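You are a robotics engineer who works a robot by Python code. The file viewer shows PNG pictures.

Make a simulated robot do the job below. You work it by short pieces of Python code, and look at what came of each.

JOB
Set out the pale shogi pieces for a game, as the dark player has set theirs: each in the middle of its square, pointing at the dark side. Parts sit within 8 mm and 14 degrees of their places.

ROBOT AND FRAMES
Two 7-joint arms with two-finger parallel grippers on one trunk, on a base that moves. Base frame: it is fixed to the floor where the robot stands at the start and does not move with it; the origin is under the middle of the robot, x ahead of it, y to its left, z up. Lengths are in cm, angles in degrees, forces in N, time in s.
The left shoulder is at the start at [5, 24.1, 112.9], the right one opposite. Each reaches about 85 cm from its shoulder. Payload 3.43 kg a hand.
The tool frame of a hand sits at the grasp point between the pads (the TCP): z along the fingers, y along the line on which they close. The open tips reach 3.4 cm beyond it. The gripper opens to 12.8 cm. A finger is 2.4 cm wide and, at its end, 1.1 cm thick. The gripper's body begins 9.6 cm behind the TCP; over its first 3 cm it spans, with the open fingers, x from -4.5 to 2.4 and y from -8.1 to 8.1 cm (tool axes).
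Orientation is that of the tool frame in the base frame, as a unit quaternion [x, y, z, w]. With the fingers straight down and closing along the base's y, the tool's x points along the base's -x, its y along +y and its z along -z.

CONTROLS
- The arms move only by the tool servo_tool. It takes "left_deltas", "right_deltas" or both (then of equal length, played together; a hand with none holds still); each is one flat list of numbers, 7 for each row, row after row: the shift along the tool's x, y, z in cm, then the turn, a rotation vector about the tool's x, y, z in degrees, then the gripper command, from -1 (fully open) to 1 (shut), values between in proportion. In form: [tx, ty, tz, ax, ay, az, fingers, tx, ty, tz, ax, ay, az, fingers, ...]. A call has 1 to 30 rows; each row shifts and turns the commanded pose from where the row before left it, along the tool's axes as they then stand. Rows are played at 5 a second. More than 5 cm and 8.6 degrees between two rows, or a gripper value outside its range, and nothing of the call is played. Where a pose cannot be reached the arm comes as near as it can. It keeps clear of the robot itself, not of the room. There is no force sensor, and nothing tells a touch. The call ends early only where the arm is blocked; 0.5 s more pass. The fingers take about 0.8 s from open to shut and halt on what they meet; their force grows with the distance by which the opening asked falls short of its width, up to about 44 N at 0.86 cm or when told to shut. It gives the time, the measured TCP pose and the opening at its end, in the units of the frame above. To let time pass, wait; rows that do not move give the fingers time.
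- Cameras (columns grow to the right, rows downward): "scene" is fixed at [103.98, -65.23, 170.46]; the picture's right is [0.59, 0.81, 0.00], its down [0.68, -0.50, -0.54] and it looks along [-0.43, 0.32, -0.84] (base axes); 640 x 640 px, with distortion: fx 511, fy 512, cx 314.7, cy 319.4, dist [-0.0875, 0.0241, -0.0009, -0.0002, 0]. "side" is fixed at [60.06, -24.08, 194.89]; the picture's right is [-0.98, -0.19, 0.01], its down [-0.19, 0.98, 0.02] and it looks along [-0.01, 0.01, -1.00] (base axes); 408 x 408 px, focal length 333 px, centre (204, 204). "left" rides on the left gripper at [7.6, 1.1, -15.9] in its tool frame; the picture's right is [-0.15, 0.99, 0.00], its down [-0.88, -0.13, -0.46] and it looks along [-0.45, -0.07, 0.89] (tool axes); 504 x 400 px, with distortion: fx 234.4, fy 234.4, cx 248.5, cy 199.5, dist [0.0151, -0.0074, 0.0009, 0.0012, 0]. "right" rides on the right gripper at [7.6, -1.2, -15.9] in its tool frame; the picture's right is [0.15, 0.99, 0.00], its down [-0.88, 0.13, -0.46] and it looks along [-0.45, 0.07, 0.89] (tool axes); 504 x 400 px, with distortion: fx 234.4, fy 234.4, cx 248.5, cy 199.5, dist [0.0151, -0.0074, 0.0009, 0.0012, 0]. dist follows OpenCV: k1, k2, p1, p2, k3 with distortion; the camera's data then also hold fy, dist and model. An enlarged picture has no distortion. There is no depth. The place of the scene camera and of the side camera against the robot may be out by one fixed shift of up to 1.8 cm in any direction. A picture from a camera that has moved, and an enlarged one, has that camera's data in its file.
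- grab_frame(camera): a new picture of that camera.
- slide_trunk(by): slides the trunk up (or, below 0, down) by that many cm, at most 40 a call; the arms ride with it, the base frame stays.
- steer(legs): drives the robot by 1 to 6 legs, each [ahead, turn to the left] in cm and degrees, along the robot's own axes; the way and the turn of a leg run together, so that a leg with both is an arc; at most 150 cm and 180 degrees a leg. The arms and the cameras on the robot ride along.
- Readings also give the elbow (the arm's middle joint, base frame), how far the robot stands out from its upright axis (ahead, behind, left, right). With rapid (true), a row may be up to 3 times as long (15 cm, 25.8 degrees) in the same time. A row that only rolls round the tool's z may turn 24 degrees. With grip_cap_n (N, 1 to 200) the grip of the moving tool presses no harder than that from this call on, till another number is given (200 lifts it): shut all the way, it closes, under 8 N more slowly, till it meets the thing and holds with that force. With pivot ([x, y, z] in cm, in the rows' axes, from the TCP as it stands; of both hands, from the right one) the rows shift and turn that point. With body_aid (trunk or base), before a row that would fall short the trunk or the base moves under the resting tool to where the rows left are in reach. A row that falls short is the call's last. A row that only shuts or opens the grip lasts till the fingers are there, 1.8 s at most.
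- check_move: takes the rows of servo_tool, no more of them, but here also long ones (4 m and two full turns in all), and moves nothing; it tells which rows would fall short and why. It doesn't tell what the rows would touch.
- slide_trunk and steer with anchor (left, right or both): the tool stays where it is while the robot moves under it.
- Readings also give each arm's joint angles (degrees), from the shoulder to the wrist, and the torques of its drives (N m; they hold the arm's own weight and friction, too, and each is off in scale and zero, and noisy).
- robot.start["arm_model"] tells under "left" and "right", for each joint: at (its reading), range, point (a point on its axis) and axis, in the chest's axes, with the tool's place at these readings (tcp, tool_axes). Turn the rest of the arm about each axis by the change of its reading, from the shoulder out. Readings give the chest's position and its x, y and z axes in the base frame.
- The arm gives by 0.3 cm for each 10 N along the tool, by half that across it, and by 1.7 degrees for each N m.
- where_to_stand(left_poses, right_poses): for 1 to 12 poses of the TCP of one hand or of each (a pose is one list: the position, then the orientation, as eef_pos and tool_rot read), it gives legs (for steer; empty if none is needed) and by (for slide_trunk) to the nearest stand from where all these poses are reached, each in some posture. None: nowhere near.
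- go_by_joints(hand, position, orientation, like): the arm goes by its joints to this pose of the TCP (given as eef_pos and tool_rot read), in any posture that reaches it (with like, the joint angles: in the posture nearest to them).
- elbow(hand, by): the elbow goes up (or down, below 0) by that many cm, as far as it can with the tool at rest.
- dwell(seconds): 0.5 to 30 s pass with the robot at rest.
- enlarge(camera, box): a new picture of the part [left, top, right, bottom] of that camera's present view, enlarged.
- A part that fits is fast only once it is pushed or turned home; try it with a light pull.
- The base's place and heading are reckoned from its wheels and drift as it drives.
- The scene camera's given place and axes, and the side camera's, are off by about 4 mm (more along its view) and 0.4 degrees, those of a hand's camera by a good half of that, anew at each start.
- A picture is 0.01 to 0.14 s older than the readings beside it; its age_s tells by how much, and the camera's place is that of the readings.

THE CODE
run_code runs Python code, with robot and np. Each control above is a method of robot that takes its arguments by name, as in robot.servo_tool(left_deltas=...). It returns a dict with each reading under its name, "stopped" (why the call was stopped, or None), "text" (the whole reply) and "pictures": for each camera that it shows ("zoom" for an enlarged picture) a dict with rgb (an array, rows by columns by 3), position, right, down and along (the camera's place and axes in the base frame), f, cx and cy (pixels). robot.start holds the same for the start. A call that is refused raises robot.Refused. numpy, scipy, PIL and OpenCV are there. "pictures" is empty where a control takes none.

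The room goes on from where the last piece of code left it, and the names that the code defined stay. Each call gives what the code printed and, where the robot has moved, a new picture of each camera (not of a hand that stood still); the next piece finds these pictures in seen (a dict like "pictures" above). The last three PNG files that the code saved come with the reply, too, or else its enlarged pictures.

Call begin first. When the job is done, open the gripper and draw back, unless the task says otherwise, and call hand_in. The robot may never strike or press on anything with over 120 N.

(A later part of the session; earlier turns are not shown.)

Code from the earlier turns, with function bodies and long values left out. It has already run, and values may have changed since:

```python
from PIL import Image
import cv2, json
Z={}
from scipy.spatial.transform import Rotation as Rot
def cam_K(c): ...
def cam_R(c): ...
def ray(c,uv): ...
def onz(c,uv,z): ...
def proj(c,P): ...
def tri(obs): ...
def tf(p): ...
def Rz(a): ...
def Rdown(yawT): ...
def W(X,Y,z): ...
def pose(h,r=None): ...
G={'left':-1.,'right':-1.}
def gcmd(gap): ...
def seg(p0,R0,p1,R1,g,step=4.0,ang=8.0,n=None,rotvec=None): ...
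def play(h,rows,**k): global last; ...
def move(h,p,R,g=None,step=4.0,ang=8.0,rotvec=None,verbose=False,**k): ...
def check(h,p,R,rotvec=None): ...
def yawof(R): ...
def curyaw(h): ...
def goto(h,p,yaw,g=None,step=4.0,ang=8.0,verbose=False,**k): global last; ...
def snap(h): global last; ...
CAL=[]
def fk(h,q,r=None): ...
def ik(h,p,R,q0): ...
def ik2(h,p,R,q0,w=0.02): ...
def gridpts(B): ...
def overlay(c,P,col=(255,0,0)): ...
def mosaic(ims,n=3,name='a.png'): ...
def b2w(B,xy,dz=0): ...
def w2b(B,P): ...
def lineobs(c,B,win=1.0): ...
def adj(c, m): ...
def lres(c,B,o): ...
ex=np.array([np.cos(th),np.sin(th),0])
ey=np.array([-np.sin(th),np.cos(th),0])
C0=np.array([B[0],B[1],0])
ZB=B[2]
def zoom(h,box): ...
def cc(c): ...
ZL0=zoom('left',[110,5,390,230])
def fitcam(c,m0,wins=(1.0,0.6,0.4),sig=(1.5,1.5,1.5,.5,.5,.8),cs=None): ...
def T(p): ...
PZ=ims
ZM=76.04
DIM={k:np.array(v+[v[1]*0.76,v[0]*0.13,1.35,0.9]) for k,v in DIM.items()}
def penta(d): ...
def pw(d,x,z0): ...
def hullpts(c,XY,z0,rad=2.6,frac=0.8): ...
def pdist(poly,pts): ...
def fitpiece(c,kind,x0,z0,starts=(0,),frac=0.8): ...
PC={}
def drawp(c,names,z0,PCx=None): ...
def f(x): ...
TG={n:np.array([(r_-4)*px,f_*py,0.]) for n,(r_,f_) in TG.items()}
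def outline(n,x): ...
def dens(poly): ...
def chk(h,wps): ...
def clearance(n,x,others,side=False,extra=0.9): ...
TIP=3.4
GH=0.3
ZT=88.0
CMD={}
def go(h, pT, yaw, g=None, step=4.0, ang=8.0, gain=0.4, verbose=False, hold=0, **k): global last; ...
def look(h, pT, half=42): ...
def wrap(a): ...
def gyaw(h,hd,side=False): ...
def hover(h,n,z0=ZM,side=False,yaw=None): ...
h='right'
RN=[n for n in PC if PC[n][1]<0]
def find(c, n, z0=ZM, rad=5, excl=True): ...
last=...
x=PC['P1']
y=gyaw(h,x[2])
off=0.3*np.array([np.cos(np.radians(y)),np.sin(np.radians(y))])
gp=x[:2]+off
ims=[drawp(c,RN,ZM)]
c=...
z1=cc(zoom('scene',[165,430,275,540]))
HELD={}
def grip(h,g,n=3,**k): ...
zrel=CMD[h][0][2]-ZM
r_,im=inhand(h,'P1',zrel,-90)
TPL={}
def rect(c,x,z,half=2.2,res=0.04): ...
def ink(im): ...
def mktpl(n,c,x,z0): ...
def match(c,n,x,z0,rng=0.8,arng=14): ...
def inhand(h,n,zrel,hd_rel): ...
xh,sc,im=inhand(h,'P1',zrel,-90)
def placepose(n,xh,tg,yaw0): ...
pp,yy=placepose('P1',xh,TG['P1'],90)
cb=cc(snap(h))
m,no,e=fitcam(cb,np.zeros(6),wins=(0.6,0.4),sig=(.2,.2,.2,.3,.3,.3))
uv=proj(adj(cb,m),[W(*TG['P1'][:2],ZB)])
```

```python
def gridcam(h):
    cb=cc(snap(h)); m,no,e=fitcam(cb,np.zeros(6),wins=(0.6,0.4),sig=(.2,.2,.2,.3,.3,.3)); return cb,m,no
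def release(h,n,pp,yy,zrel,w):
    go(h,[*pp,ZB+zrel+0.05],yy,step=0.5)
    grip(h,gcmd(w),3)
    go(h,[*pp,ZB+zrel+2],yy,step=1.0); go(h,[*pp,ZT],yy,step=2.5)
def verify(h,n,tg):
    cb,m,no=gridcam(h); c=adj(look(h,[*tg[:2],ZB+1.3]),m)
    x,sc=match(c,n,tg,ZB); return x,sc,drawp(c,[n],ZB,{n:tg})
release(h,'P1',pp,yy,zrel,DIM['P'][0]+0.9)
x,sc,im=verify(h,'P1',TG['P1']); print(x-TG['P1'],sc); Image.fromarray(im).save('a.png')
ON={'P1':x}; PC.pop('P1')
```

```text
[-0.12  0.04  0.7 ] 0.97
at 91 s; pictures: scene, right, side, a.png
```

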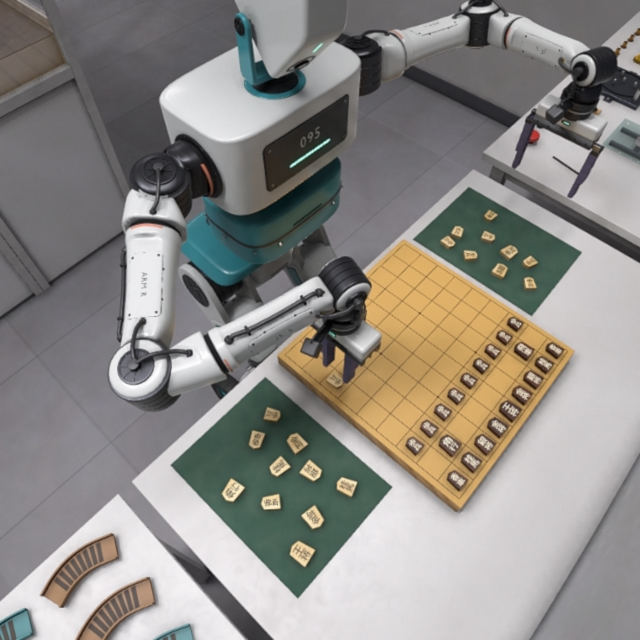

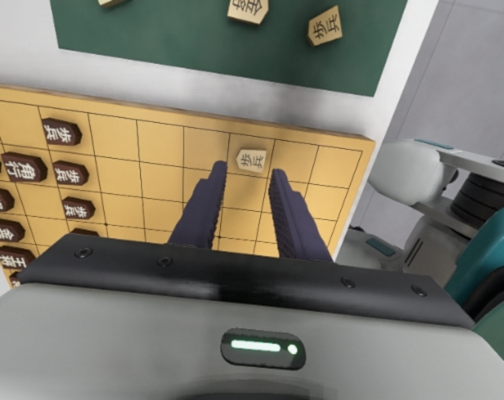

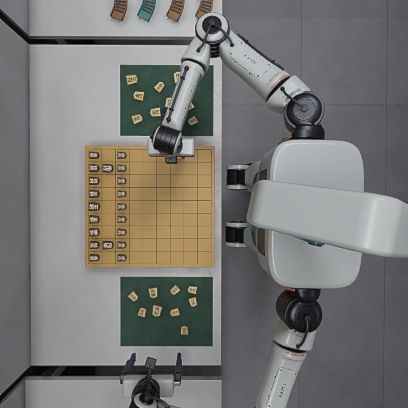

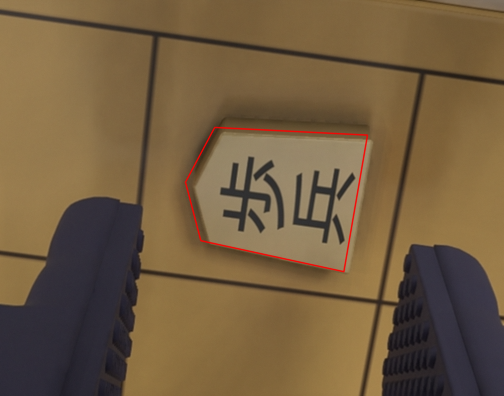

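```python
for n,v in [('B',PZ[0]),('L2',PZ[1]),('N1',PZ[2]),('G2',PZ[2]),('R',PZ[3]),('S2',ZL0),('K',Z['s1'])]:
    c_=cc(v); r_=fitpiece(c_,n[0],PC[n],ZM,frac=0.68); print(n,r_); mktpl(n,c_,r_[0],ZM)
LOG=[]
def measure(h,n,z0,tpl=False):
    x=PC[n]; c=look(h,[*x[:2],z0+1.3])
    xm,sc=match(c,n,x,z0)
    if sc<0.75: return None,c
    if tpl and z0==ZM:
        r_=fitpiece(c,n[0],xm,z0,frac=0.68)
        if r_ is not None and r_[1]<0.022 and abs(r_[0][3])<0.05 and np.hypot(*(r_[0][:2]-xm[:2]))<0.15:
            mktpl(n,c,r_[0],z0); xm=r_[0][:3]
    return xm,c
def pick(h,n,z0=ZM,side=False,extra=0.9):
    w=DIM[n[0]][1 if side else 0]+extra
    x=PC[n]; y=gyaw(h,x[2],side); rel=wrap(x[2]-y)
    cl=clearance(n,x,{**PC,**ON},side,extra); assert cl[0]>0.4,cl
    gpt=lambda x:x[:2]+((Rz(x[2])@[-0.3,0,0])[:2] if side else 0)
    go(h,[*gpt(x),ZT],y,g=gcmd(w))
    go(h,[*gpt(x),z0+TIP+4.2],y,step=1.5)
    for k,(dz,st) in enumerate([(2.0,1.0),(GH+0.05,0.6),(None,None)]):
        xm,c=measure(h,n,z0,tpl=(k==0))
        if xm is None or (k>0 and np.hypot(*(xm[:2]-PC[n][:2]))>0.4):
            Image.fromarray(drawp(c,[n],z0)).save('a.png'); raise RuntimeError(f'{n} not where expected at stage {k}: {xm} {PC[n]}')
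        if dz is None: break
        d=xm-PC[n]; d[2]=wrap(d[2])
        if np.hypot(*d[:2])>0.3: print(n,'differs',d)
        PC[n]=PC[n]+d*(1.0 if np.hypot(*d[:2])>0.3 else 0.6); x=PC[n]; y=y+wrap(x[2]-rel-y)
        go(h,[*gpt(x),z0+TIP+dz],y,step=st)
    grip(h,1,grip_cap_n=12); gap=last[h+'_finger_gap']; zrel=CMD[h][0][2]-z0
    go(h,[*gpt(x),z0+zrel+1.6],y,step=0.8); go(h,[*gpt(x),ZT],y,step=3)
    xh,sc,im=inhand(h,n,zrel,rel); LOG.append(im)
    print(n,'gap',gap,last[h+'_finger_gap'],'in hand',xh,sc,'zrel',round(zrel,2))
    if sc<0.75 or abs(last[h+'_finger_gap']-(w-extra))>0.35: Image.fromarray(im).save('a.png'); raise RuntimeError('bad grasp')
    PC.pop(n); HELD[h]=(n,xh,zrel,w,side)
def place(h,tg=None,yaw0=None):
    n,xh,zrel,w,side=HELD[h]; tg=TG[n] if tg is None else np.array(tg,float)
    pp,yy=placepose(n,xh,tg,(0 if side else 90) if yaw0 is None else yaw0)
    cl=clearance(n,tg,ON,side); assert cl[0]>0.4,cl
    t=chk(h,[(W(*pp,ZT),yy),(W(*pp,ZB+zrel),yy)]); assert 'every row' in t,t
    go(h,[*pp,ZT],yy); go(h,[*pp,ZB+zrel+1.8],yy,step=1.5)
    xh2,sc,im=inhand(h,n,zrel,xh[2])
    if sc<0.7 or np.hypot(*(xh2-xh)[:2])>0.2: Image.fromarray(im).save('a.png'); raise RuntimeError(f'shifted in hand {xh2} {sc}')
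    cb,m,no=gridcam(h); e=T(onz(cb,proj(adj(cb,m),[W(*tg[:2],ZB)]),ZB))[:2]-tg[:2]
    if np.hypot(*e)>0.4: raise RuntimeError(f'board off {e}')
    release(h,n,pp+0.5*e,yy,zrel,w); HELD.pop(h)
    x,sc,im=verify(h,n,tg); LOG.append(im); ON[n]=x
    print(n,'placed, off by',x-tg,sc)
    if sc<0.75 or np.hypot(*(x-tg)[:2])>0.4: Image.fromarray(im).save('a.png'); raise RuntimeError('bad place')
def showlog():
    if LOG: mosaic([cv2.resize(i,(378,297)) for i in LOG],4,'log.png'); LOG.clear()
try:
    for n in ('P2','K'): pick('right',n); place('right')
finally: showlog()
```

```text
B (array([ -9.62, -45.26, -79.9 ,  -0.01]), np.float64(0.004597803736549612))
L2 (array([-13.28, -35.65, -61.1 ,  -0.  ]), np.float64(0.00275218014101079))
N1 (array([ -6.59, -36.47, -95.95,  -0.01]), np.float64(0.005020098475701439))
G2 (array([ -7.53, -30.85, 171.13,  -0.01]), np.float64(0.003081727672569496))
R (array([-2.11, 37.09, 78.59,  0.  ]), np.float64(0.004510417883318943))
S2 (array([-0.89, 30.62, 97.25,  0.01]), np.float64(0.004807560076216197))
K (array([   6.51,  -44.27, -169.9 ,   -0.  ]), np.float64(0.005927592729658133))
P2 gap 2.93 2.93 in hand [ -0.24   0.12 -90.  ] 0.96 zrel 3.75
P2 placed, off by [-0.08  0.16 -0.  ] 0.97
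K gap 3.62 3.62 in hand [ -0.24  -0.04 -90.7 ] 0.98 zrel 3.73
Traceback (most recent call last):
  File "code29", line 53, in <module>
    for n in ('P2','K'): pick('right',n); place('right')
                                          ~~~~~^^^^^^^^^
  File "code29", line 43, in place
    if sc<0.7 or np.hypot(*(xh2-xh)[:2])>0.2: Image.fromarray(im).save('a.png'); raise RuntimeError(f'shifted in hand {xh2} {sc}')
                                                                                 ^^^^^^^^^^^^^^^^^^^^^^^^^^^^^^^^^^^^^^^^^^^^^^^^^
RuntimeError: shifted in hand [  0.44  -0.08 -90.  ] 0.99
at 122 s; pictures: scene, right, side, a.png, log.png
```

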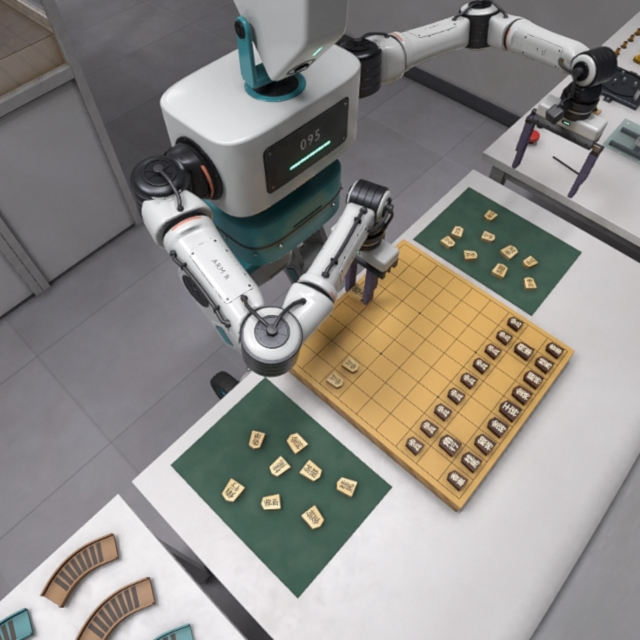

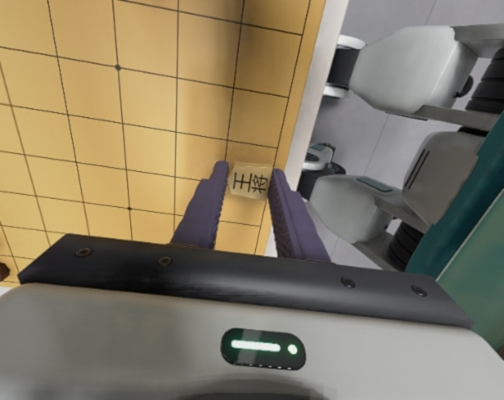

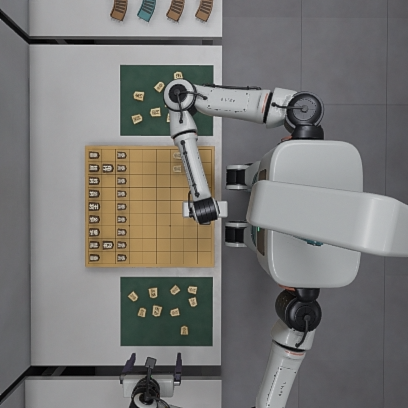

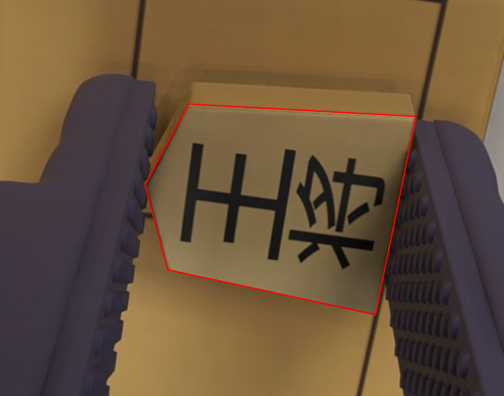

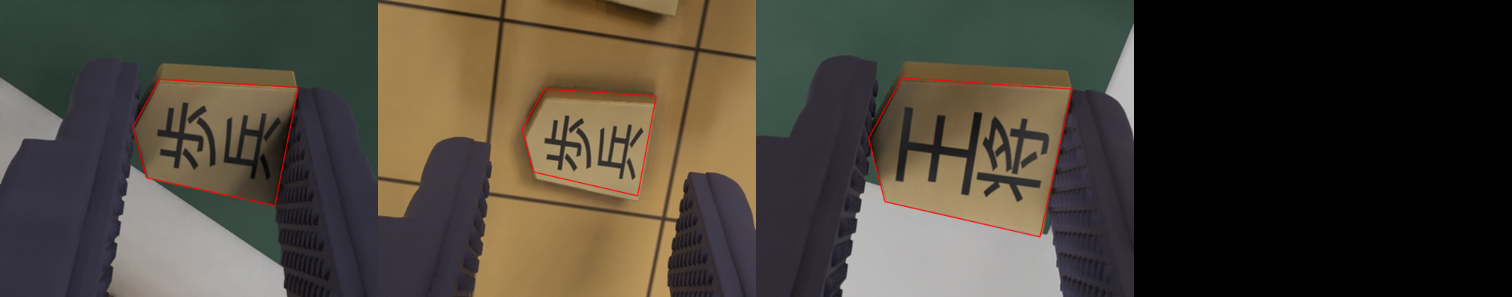

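```python
for c_ in CAL:
    print(c_['hand'],c_['tR'].T@(c_['position']-c_['tp']),c_['tR'].T@c_['along'])
print(last['text'])
c_=snap('right'); print(c_['tR'].T@(c_['position']-c_['tp']),c_['tR'].T@c_['along'],c_['position'])
last=robot.dwell(seconds=0.5); print(last['text'])
c_=snap('right'); print(c_['tR'].T@(c_['position']-c_['tp']),c_['tR'].T@c_['along'],c_['position'])
print(T(CMD['right'][0]),T(pose('right')[0]))
```

```text
left [  7.63   1.2  -15.86] [-0.45 -0.07  0.89]
right [  7.55  -0.92 -15.9 ] [-0.45  0.07  0.89]
left [  7.73   1.01 -15.78] [-0.45 -0.07  0.89]
left [  7.48   1.16 -15.95] [-0.45 -0.07  0.89]
left [  7.57   1.17 -15.82] [-0.45 -0.07  0.89]
left [  7.54   0.99 -15.82] [-0.45 -0.06  0.89]
left [  7.65   1.02 -15.84] [-0.45 -0.07  0.89]
left [  7.67   1.09 -15.92] [-0.45 -0.07  0.89]
right [  7.52  -1.06 -15.95] [-0.45  0.07  0.89]
right [  7.61  -1.05 -15.92] [-0.45  0.07  0.89]
right [  7.86  -1.2  -15.99] [-0.45  0.07  0.89]
right [  7.79  -1.16 -15.92] [-0.45  0.07  0.89]
right [  7.51  -0.89 -15.98] [-0.45  0.07  0.89]
right [  7.5   -1.01 -16.08] [-0.45  0.07  0.89]
right [  7.55  -1.12 -15.85] [-0.45  0.06  0.89]
right [  7.82  -1.09 -15.86] [-0.45  0.07  0.89]
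clock: 122.4
left_eef_pos: [63.23, 25.32, 95.6]
left_tool_rot: [0.772, -0.635, 0.003, -0.001]
left_finger_gap: 12.81
left_joint angles: [95.9, 77.3, -84.7, 96.4, -87.4, 100.6, -69.5]
left_joint torques: [9.41, -0.96, 5.74, -1.46, 0.07, -0.01, -0.06]
left_elbow: [33.65, 28.07, 113.83]
right_eef_pos: [57.6, -22.48, 84.96]
right_tool_rot: [0.775, -0.632, 0.001, -0.002]
right_finger_gap: 3.62
right_joint angles: [78.0, 13.0, -87.7, 120.4, 79.4, -95.5, 15.0]
right_joint torques: [11.36, -0.14, 5.79, 1.34, -0.01, 0.03, 0.05]
right_elbow: [69.12, -49.9, 106.1]
right joints allow a turn about the tool's z of: [160.0, -180.0]
trunk travel left (down, up): [-29.9, 10.2]
robot x, y, heading: [30.01, -27.33, 10.0]
stands out: [50.4, 28.0, 59.6, 34.8]
chest position: [29.59, -27.31, 112.5]
chest axes: [[0.9849, 0.1733, 0.0], [-0.1733, 0.9849, 0.0], [0.0, 0.0, 1.0]]
[  7.29  -1.28 -15.97] [-0.45  0.07  0.89] [ 60.25 -29.39 100.93]
clock: 122.9
left_eef_pos: [63.23, 25.32, 95.6]
left_tool_rot: [0.772, -0.635, 0.003, -0.001]
left_finger_gap: 12.81
left_joint angles: [95.9, 77.3, -84.7, 96.4, -87.4, 100.6, -69.5]
left_joint torques: [9.7, -1.5, 5.85, -1.24, 0.06, 0.02, 0.03]
left_elbow: [33.65, 28.07, 113.83]
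right_eef_pos: [57.57, -22.5, 84.97]
right_tool_rot: [0.775, -0.632, 0.0, -0.002]
right_finger_gap: 3.62
right_joint angles: [78.0, 13.0, -87.7, 120.5, 79.4, -95.5, 15.1]
right_joint torques: [11.58, -0.54, 5.73, 0.94, 0.07, -0.01, 0.0]
right_elbow: [69.12, -49.9, 106.1]
trunk travel left (down, up): [-29.9, 10.2]
robot x, y, heading: [30.01, -27.33, 10.0]
stands out: [50.4, 28.0, 59.6, 34.9]
chest position: [29.58, -27.31, 112.5]
chest axes: [[0.9849, 0.1733, 0.0], [-0.1733, 0.9849, 0.0], [0.0, 0.0, 1.0]]
[  7.27  -1.26 -15.97] [-0.45  0.07  0.89] [ 60.23 -29.42 100.93]
[-18.8    0.16  85.03] [-18.86   0.04  84.97]
at 123 s; pictures: scene, side
```

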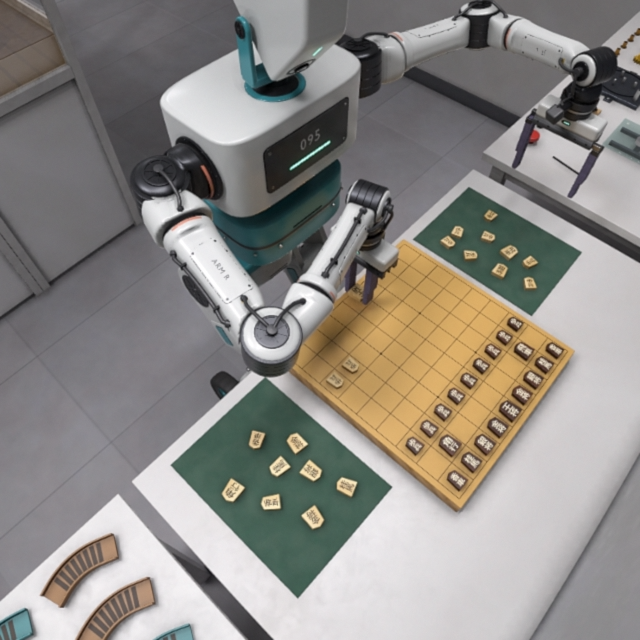

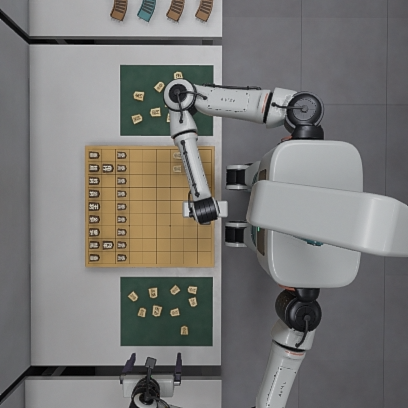

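```python
MT={}
for hh in G:
    cs=[c_ for c_ in CAL if c_['hand']==hh]
    MT[hh]=(np.array([7.6,1.13 if hh=='left' else -1.13,-15.9]),Rot.from_matrix([c_['tR'].T@cam_R(c_).T for c_ in cs]).mean().as_matrix())
def atpose(c,h,p,R):
    d=dict(c); d['position']=p+R@MT[h][0]; d['right'],d['down'],d['along']=(R@MT[h][1]).T; return d
def inhand(h,n,zrel,hd_rel):
    d=cc(atpose(zoom(h,[207,143,291,210]),h,W(0,0,90),Rdown(0)))
    x,sc=match(d,n,[0,0,hd_rel],90-zrel)
    return x,sc,drawp(d,[n],90-zrel,{n:x})
n_,xh,zrel,w,side=HELD['right']; xh,sc,im=inhand('right','K',zrel,-90); print(xh,sc); HELD['right']=(n_,xh,zrel,w,side)
def place(h,tg=None,yaw0=None):
    n,xh,zrel,w,side=HELD[h]; tg=TG[n] if tg is None else np.array(tg,float)
    pp,yy=placepose(n,xh,tg,(0 if side else 90) if yaw0 is None else yaw0)
    cl=clearance(n,tg,ON,side); assert cl[0]>0.4,cl
    t=chk(h,[(W(*pp,ZT),yy),(W(*pp,ZB+zrel),yy)]); assert 'every row' in t,t
    go(h,[*pp,ZT],yy); go(h,[*pp,ZB+zrel+1.8],yy,step=1.5)
    xh2,sc,im=inhand(h,n,zrel,xh[2])
    if sc<0.7 or np.hypot(*(xh2-xh)[:2])>0.2: Image.fromarray(im).save('a.png'); raise RuntimeError(f'shifted in hand {xh2} {sc}')
    # true hand place over the board, from the grid and the fixed mount
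    cb=cc(atpose(snap(h),h,*CMD[h])); m,no,_=fitcam(cb,np.zeros(6),wins=(0.6,0.4),sig=(.2,.2,.2,.3,.3,.3))
    e=T(onz(cb,proj(adj(cb,m),[W(*tg[:2],ZB)]),ZB))[:2]-tg[:2]
    if np.hypot(*e)>0.5: raise RuntimeError(f'board off {e}')
    release(h,n,pp+0.8*e,yy,zrel,w); HELD.pop(h)
    x,sc,im=verify(h,n,tg); LOG.append(im); ON[n]=x
    print(n,'placed, off by',x-tg,sc,'corr',e,no)
    if sc<0.75 or np.hypot(*(x-tg)[:2])>0.45: Image.fromarray(im).save('a.png'); raise RuntimeError('bad place')
try:
    place('right')
    for n in ('G1','N2'): pick('right',n); place('right')
finally: showlog()
```

```text
[  0.12   0.04 -90.  ] 0.98
K placed, off by [-0.04  0.04 -0.  ] 0.98 corr [-0.07  0.01] 142
G1 gap 3.36 3.36 in hand [ -0.08   0.04 -90.  ] 0.99 zrel 3.8
G1 placed, off by [ 0.2  0.  -0. ] 0.97 corr [-0.06 -0.05] 143
N2 gap 3.22 3.22 in hand [  0.36   0.04 -90.7 ] 0.98 zrel 3.75
N2 placed, off by [ 0.   -0.08  0.7 ] 0.98 corr [-0.06 -0.12] 125
at 166 s; pictures: scene, right, side, log.png
```

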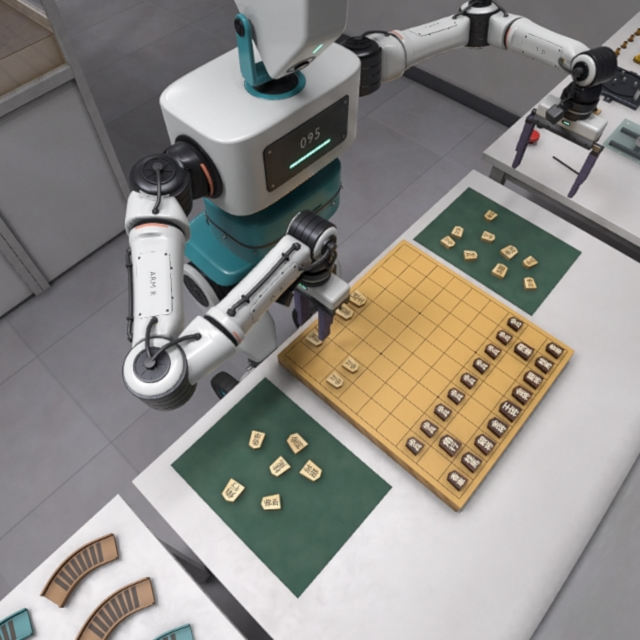

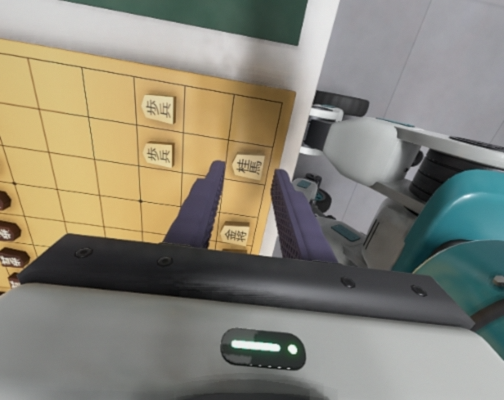

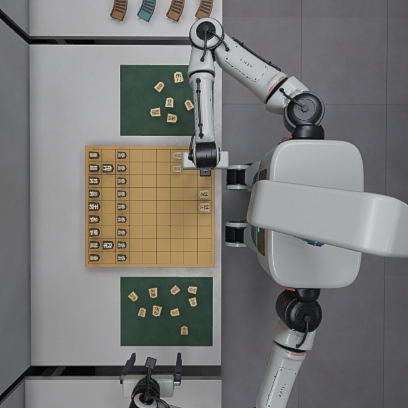

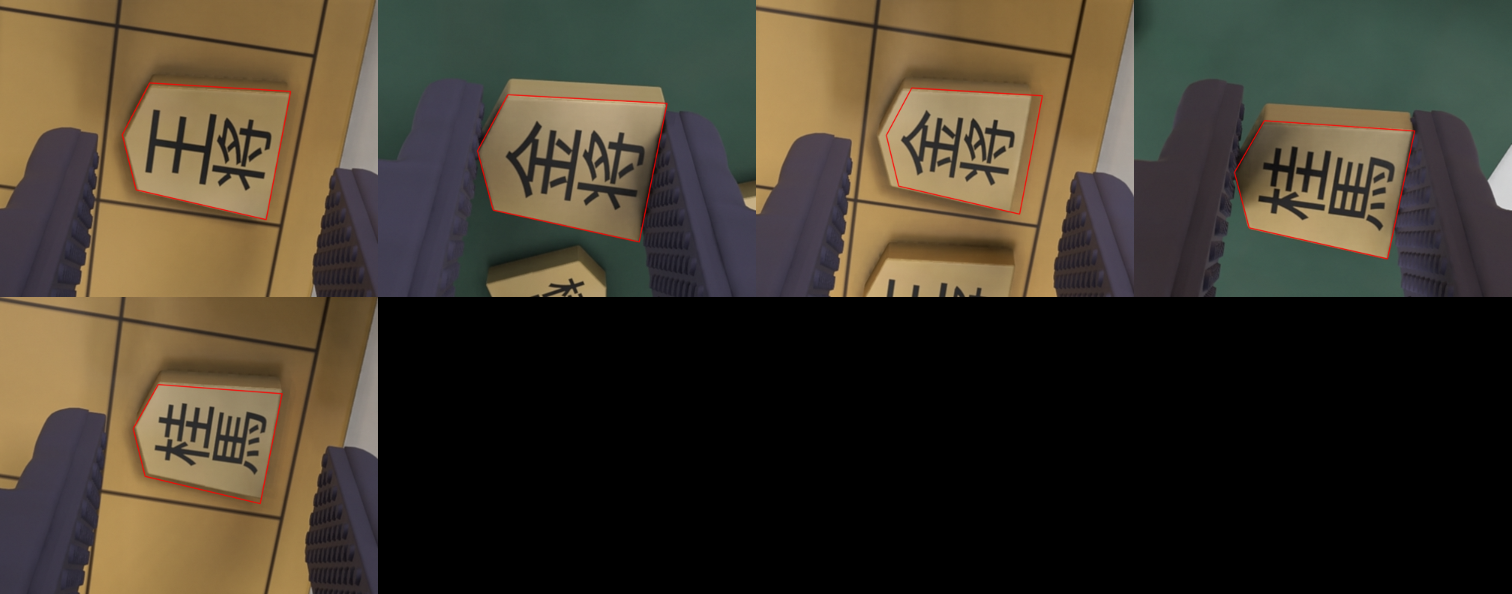

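```python
try:
    for n in ('L1','G2','N1'): pick('right',n); place('right')
finally: showlog()
```

```text
L1 gap 3.25 3.24 in hand [  0.16   0.   -89.3 ] 0.98 zrel 3.7
L1 placed, off by [-0.   -0.04 -0.7 ] 0.98 corr [-0.07 -0.16] 89
G2 gap 3.34 3.34 in hand [  0.2    0.04 -90.  ] 1.0 zrel 3.77
G2 placed, off by [ 0.04 -0.04  0.7 ] 0.98 corr [ 0. -0.] 145
N1 gap 3.24 3.24 in hand [ -0.08   0.04 -89.3 ] 0.96 zrel 3.76
N1 placed, off by [-0.16  0.   -0.  ] 0.97 corr [-0.09  0.05] 124
at 225 s; pictures: scene, right, side, log.png
```

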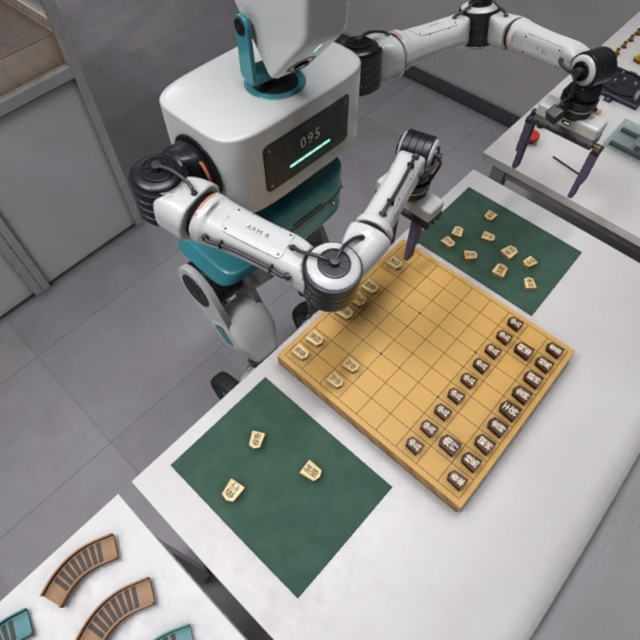

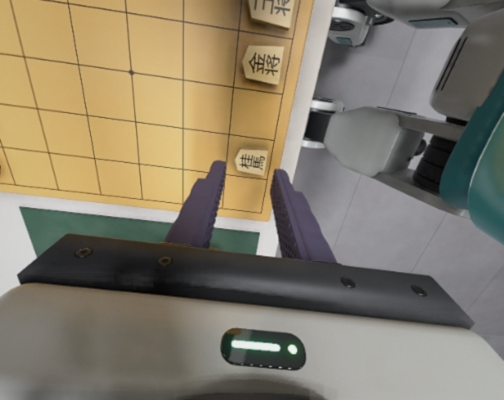

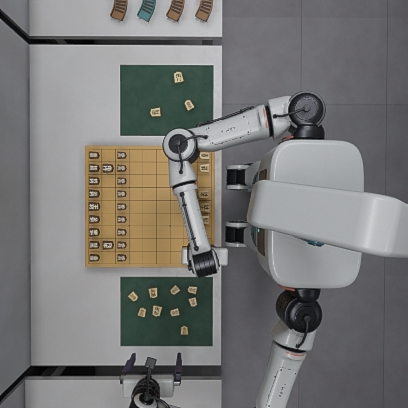

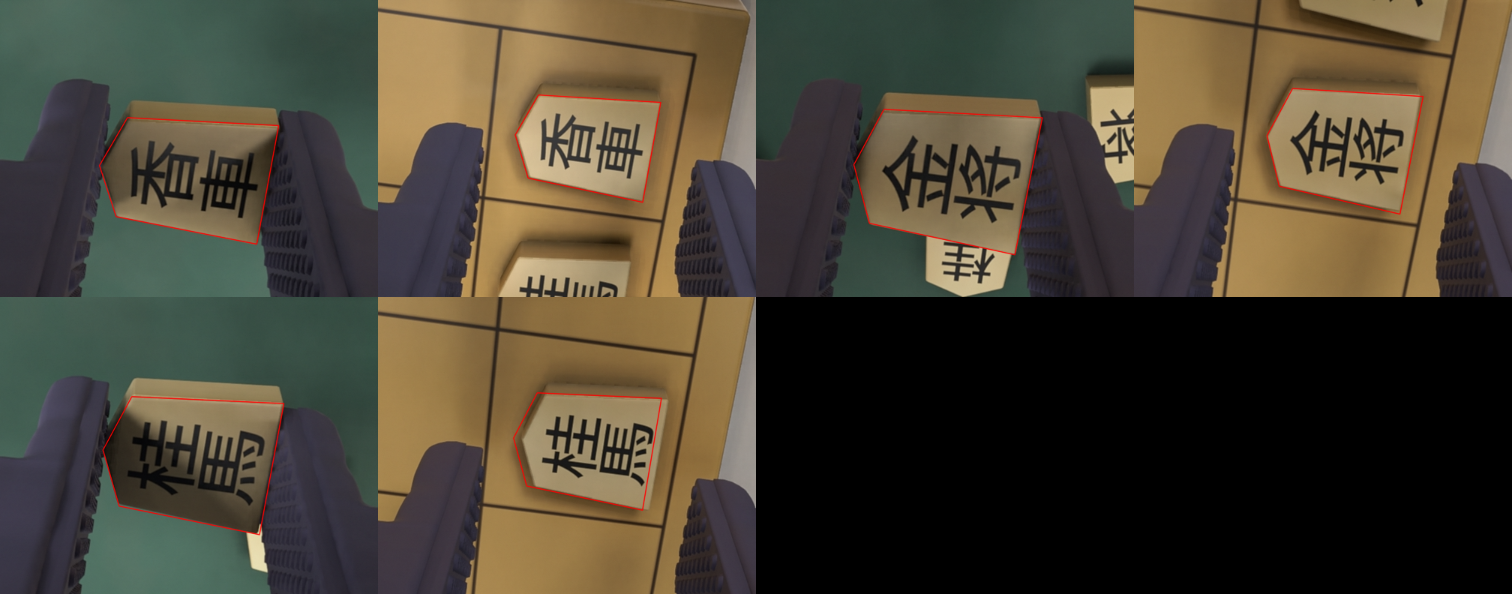

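```python
try:
    pick('right','S1'); place('right')
    pick('right','L2'); place('right',tg=[0,0,0])
    PC['L2']=ON.pop('L2')
    go('right',[-4,-40,92],90)
finally: showlog()
```

```text
S1 gap 3.37 3.37 in hand [ -0.04   0.04 -90.  ] 0.99 zrel 3.77
S1 placed, off by [ 0.12 -0.16 -0.  ] 0.99 corr [-0.02 -0.06] 140
L2 gap 3.22 3.22 in hand [  0.     0.04 -90.7 ] 0.98 zrel 3.74
L2 placed, off by [-0.04  0.04  1.4 ] 0.99 corr [-0.03 -0.06] 164
at 260 s; pictures: scene, right, side, log.png
```

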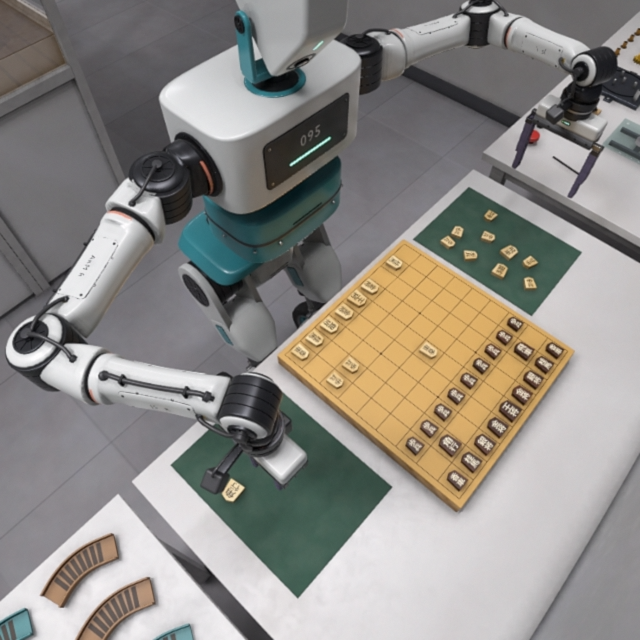

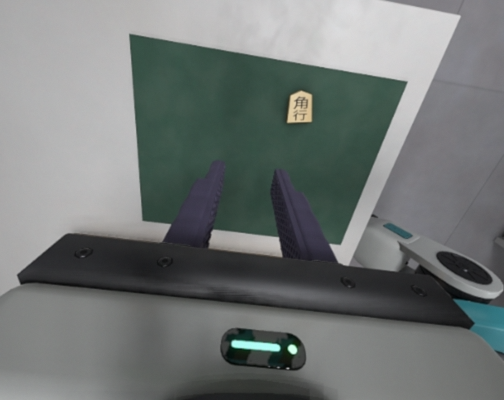

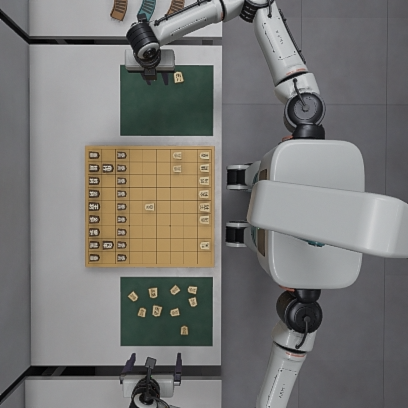

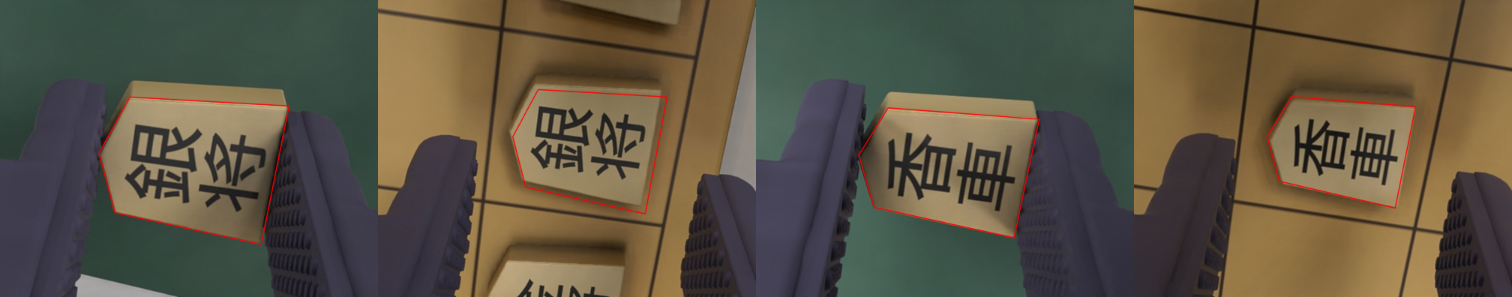

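```python
print(chk('left',[(W(0,0,88),90),(W(0,0,83.3),90),(W(0,0,88),90),(W(-18.7,17.5,88),90),(W(-18.7,17.5,83.3),90)]))
for n in ('S2','P3','P4','P5','P6','P7','P8','P9'):
    x=PC[n]; y=gyaw('left',x[2]); print(n,round(y),chk('left',[(W(*x[:2],88),y),(W(*x[:2],79.8),y)]))
try:
    pick('left','L2',z0=ZB); place('left')
    pick('left','S2'); place('left')
finally: showlog()
```

```text
every row is in reach
S2 187 every row is in reach
P3 223 every row is in reach
P4 132 every row is in reach
P5 80 every row is in reach
P6 196 every row is in reach
P7 -16 every row is in reach
P8 104 every row is in reach
P9 -1 every row is in reach
L2 gap 3.2 3.2 in hand [  0.08   0.08 -90.7 ] 0.97 zrel 3.75
L2 placed, off by [0.08 0.08 0.7 ] 0.97 corr [-0.03  0.07] 108
S2 gap 3.39 3.39 in hand [  0.2    0.08 -89.3 ] 0.98 zrel 3.76
S2 placed, off by [-0.08 -0.12 -0.7 ] 0.98 corr [-0.09  0.01] 151
at 293 s; pictures: scene, left, side, log.png
```

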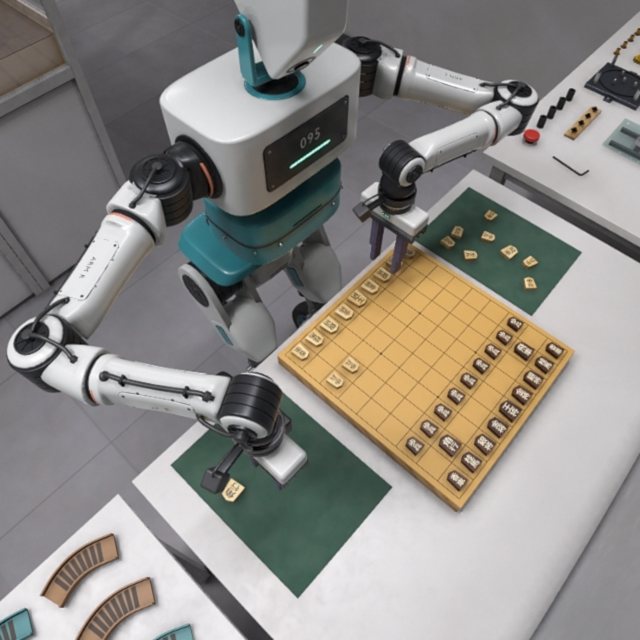

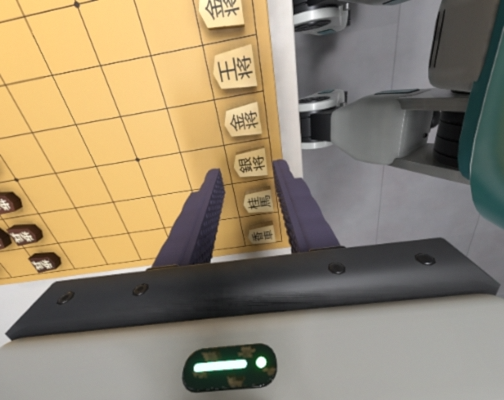

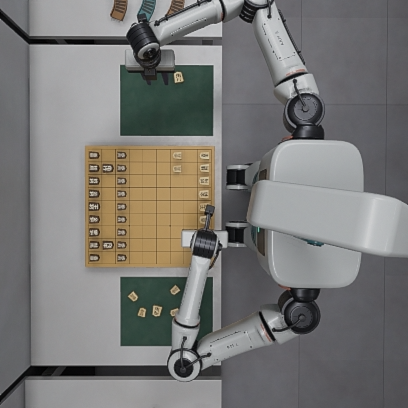

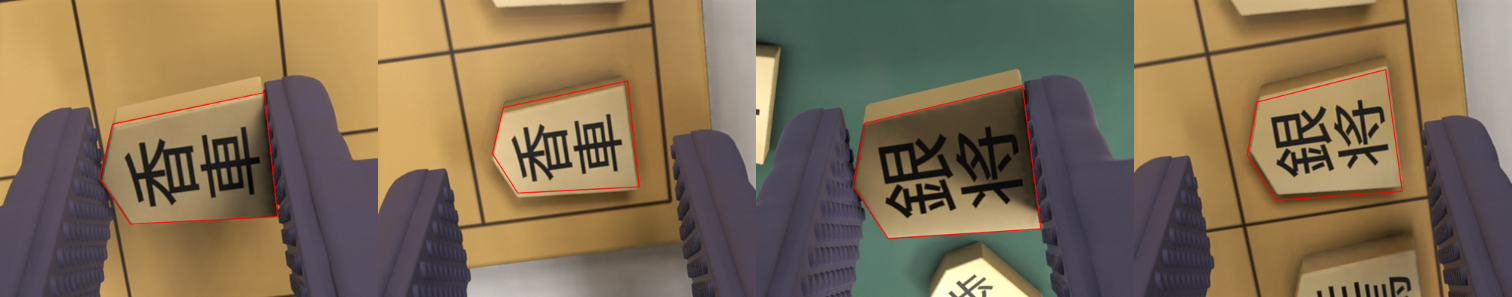

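```python
try:
    for n in ('P3','P4','P5','P6'): pick('left',n); place('left')
finally: showlog()
```

```text
P3 differs [ 0.22 -0.25  0.13]
P3 gap 2.93 2.93 in hand [  0.08   0.08 -90.  ] 0.97 zrel 3.73
P3 placed, off by [-0.04 -0.    0.7 ] 0.99 corr [ 0.   -0.03] 163
P4 gap 2.92 2.92 in hand [  0.24   0.08 -90.  ] 0.98 zrel 3.72
P4 placed, off by [ 0.   -0.12 -0.  ] 0.98 corr [ 0.01 -0.03] 164
P5 gap 2.92 2.92 in hand [  0.12   0.08 -90.7 ] 1.0 zrel 3.75
P5 placed, off by [-0.04 -0.16 -0.  ] 0.98 corr [-0.08 -0.03] 168
P6 gap 2.93 2.93 in hand [  0.08   0.08 -90.  ] 0.98 zrel 3.69
P6 placed, off by [-0.08 -0.08  0.7 ] 0.98 corr [-0.08 -0.04] 168
at 363 s; pictures: scene, left, side, log.png
```

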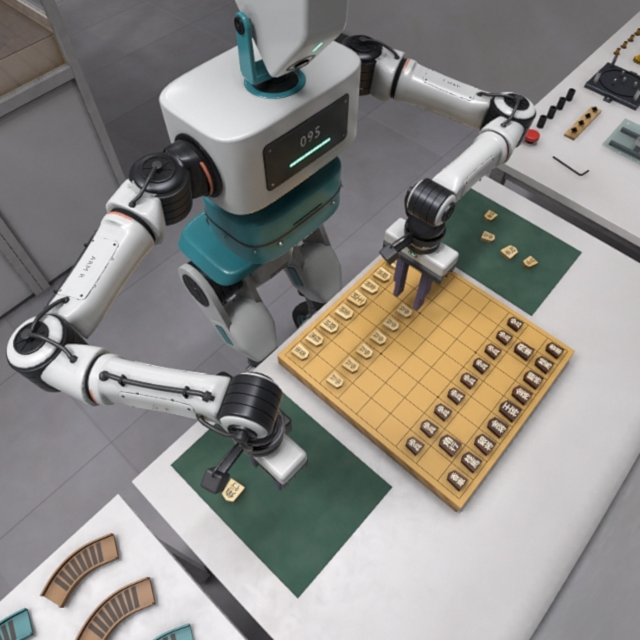

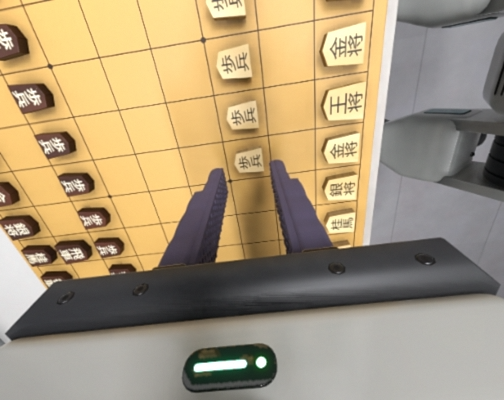

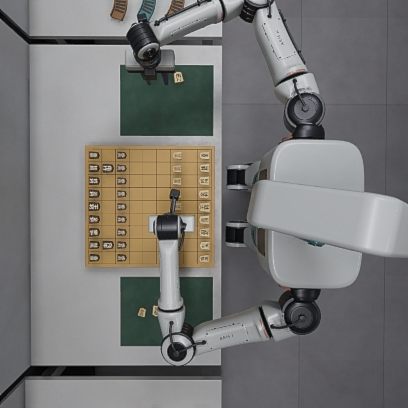

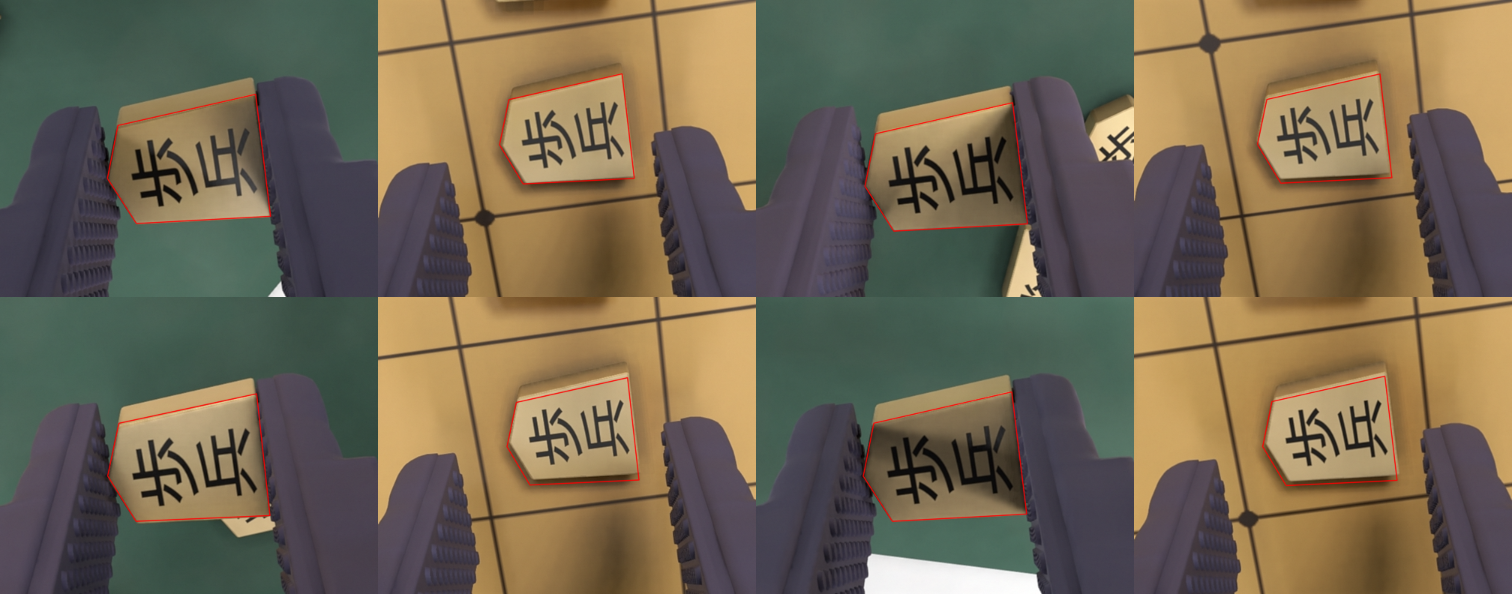

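```python
try:
    for n in ('P7','P8','P9'): pick('left',n); place('left')
    pick('left','R',side=True)
finally: showlog()
```

```text
P7 gap 2.91 2.91 in hand [ -0.08   0.08 -90.  ] 0.96 zrel 3.75
P7 placed, off by [ 0.12 -0.08 -0.  ] 0.98 corr [0.01 0.05] 169
P8 gap 2.92 2.92 in hand [  0.12   0.08 -90.  ] 0.98 zrel 3.76
P8 placed, off by [ 0.24 -0.12 -0.  ] 0.98 corr [0.05 0.06] 156
P9 gap 2.95 2.95 in hand [  0.     0.08 -90.7 ] 0.95 zrel 3.75
P9 placed, off by [ 0.   -0.12  0.7 ] 0.99 corr [-0.03  0.02] 127
R gap 2.95 2.95 in hand [ 0.32  0.03 -1.4 ] 1.0 zrel 3.74
at 422 s; pictures: scene, left, side, log.png
```

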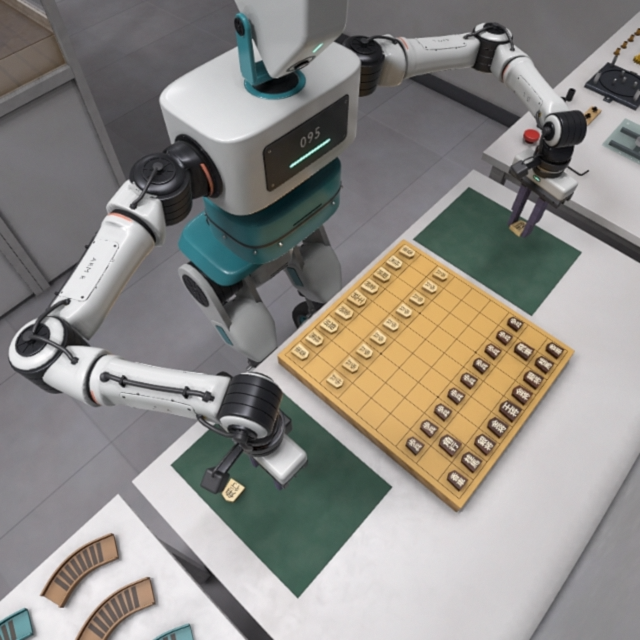

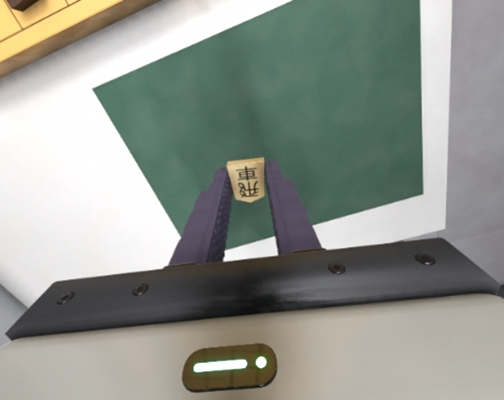

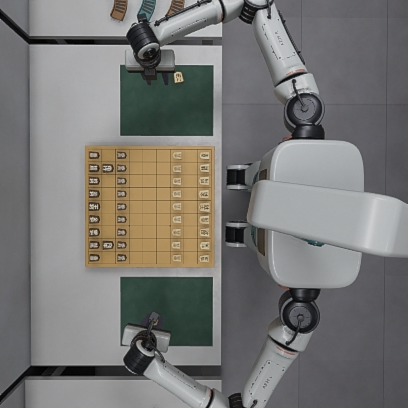

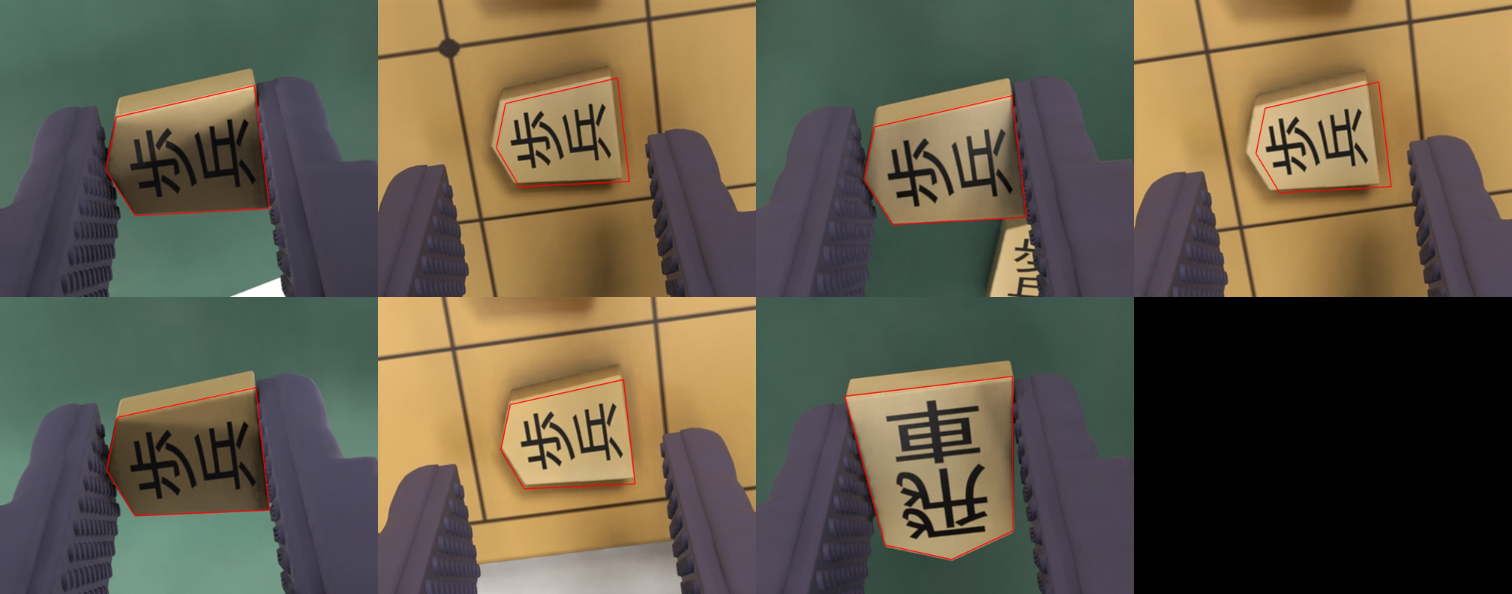

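```python
try:
    place('left')
    go('left',[-6,30,92],45); go('left',[-4,44,96],90,g=-1)
    pick('right','B',side=True)
finally: showlog()
```

```text
R placed, off by [-0.16  0.16 -0.  ] 0.96 corr [-0.05 -0.01] 134
B gap 2.97 2.97 in hand [ 0.48  0.03 -0.7 ] 0.98 zrel 3.75
at 447 s; pictures: scene, right, left, side, log.png
```

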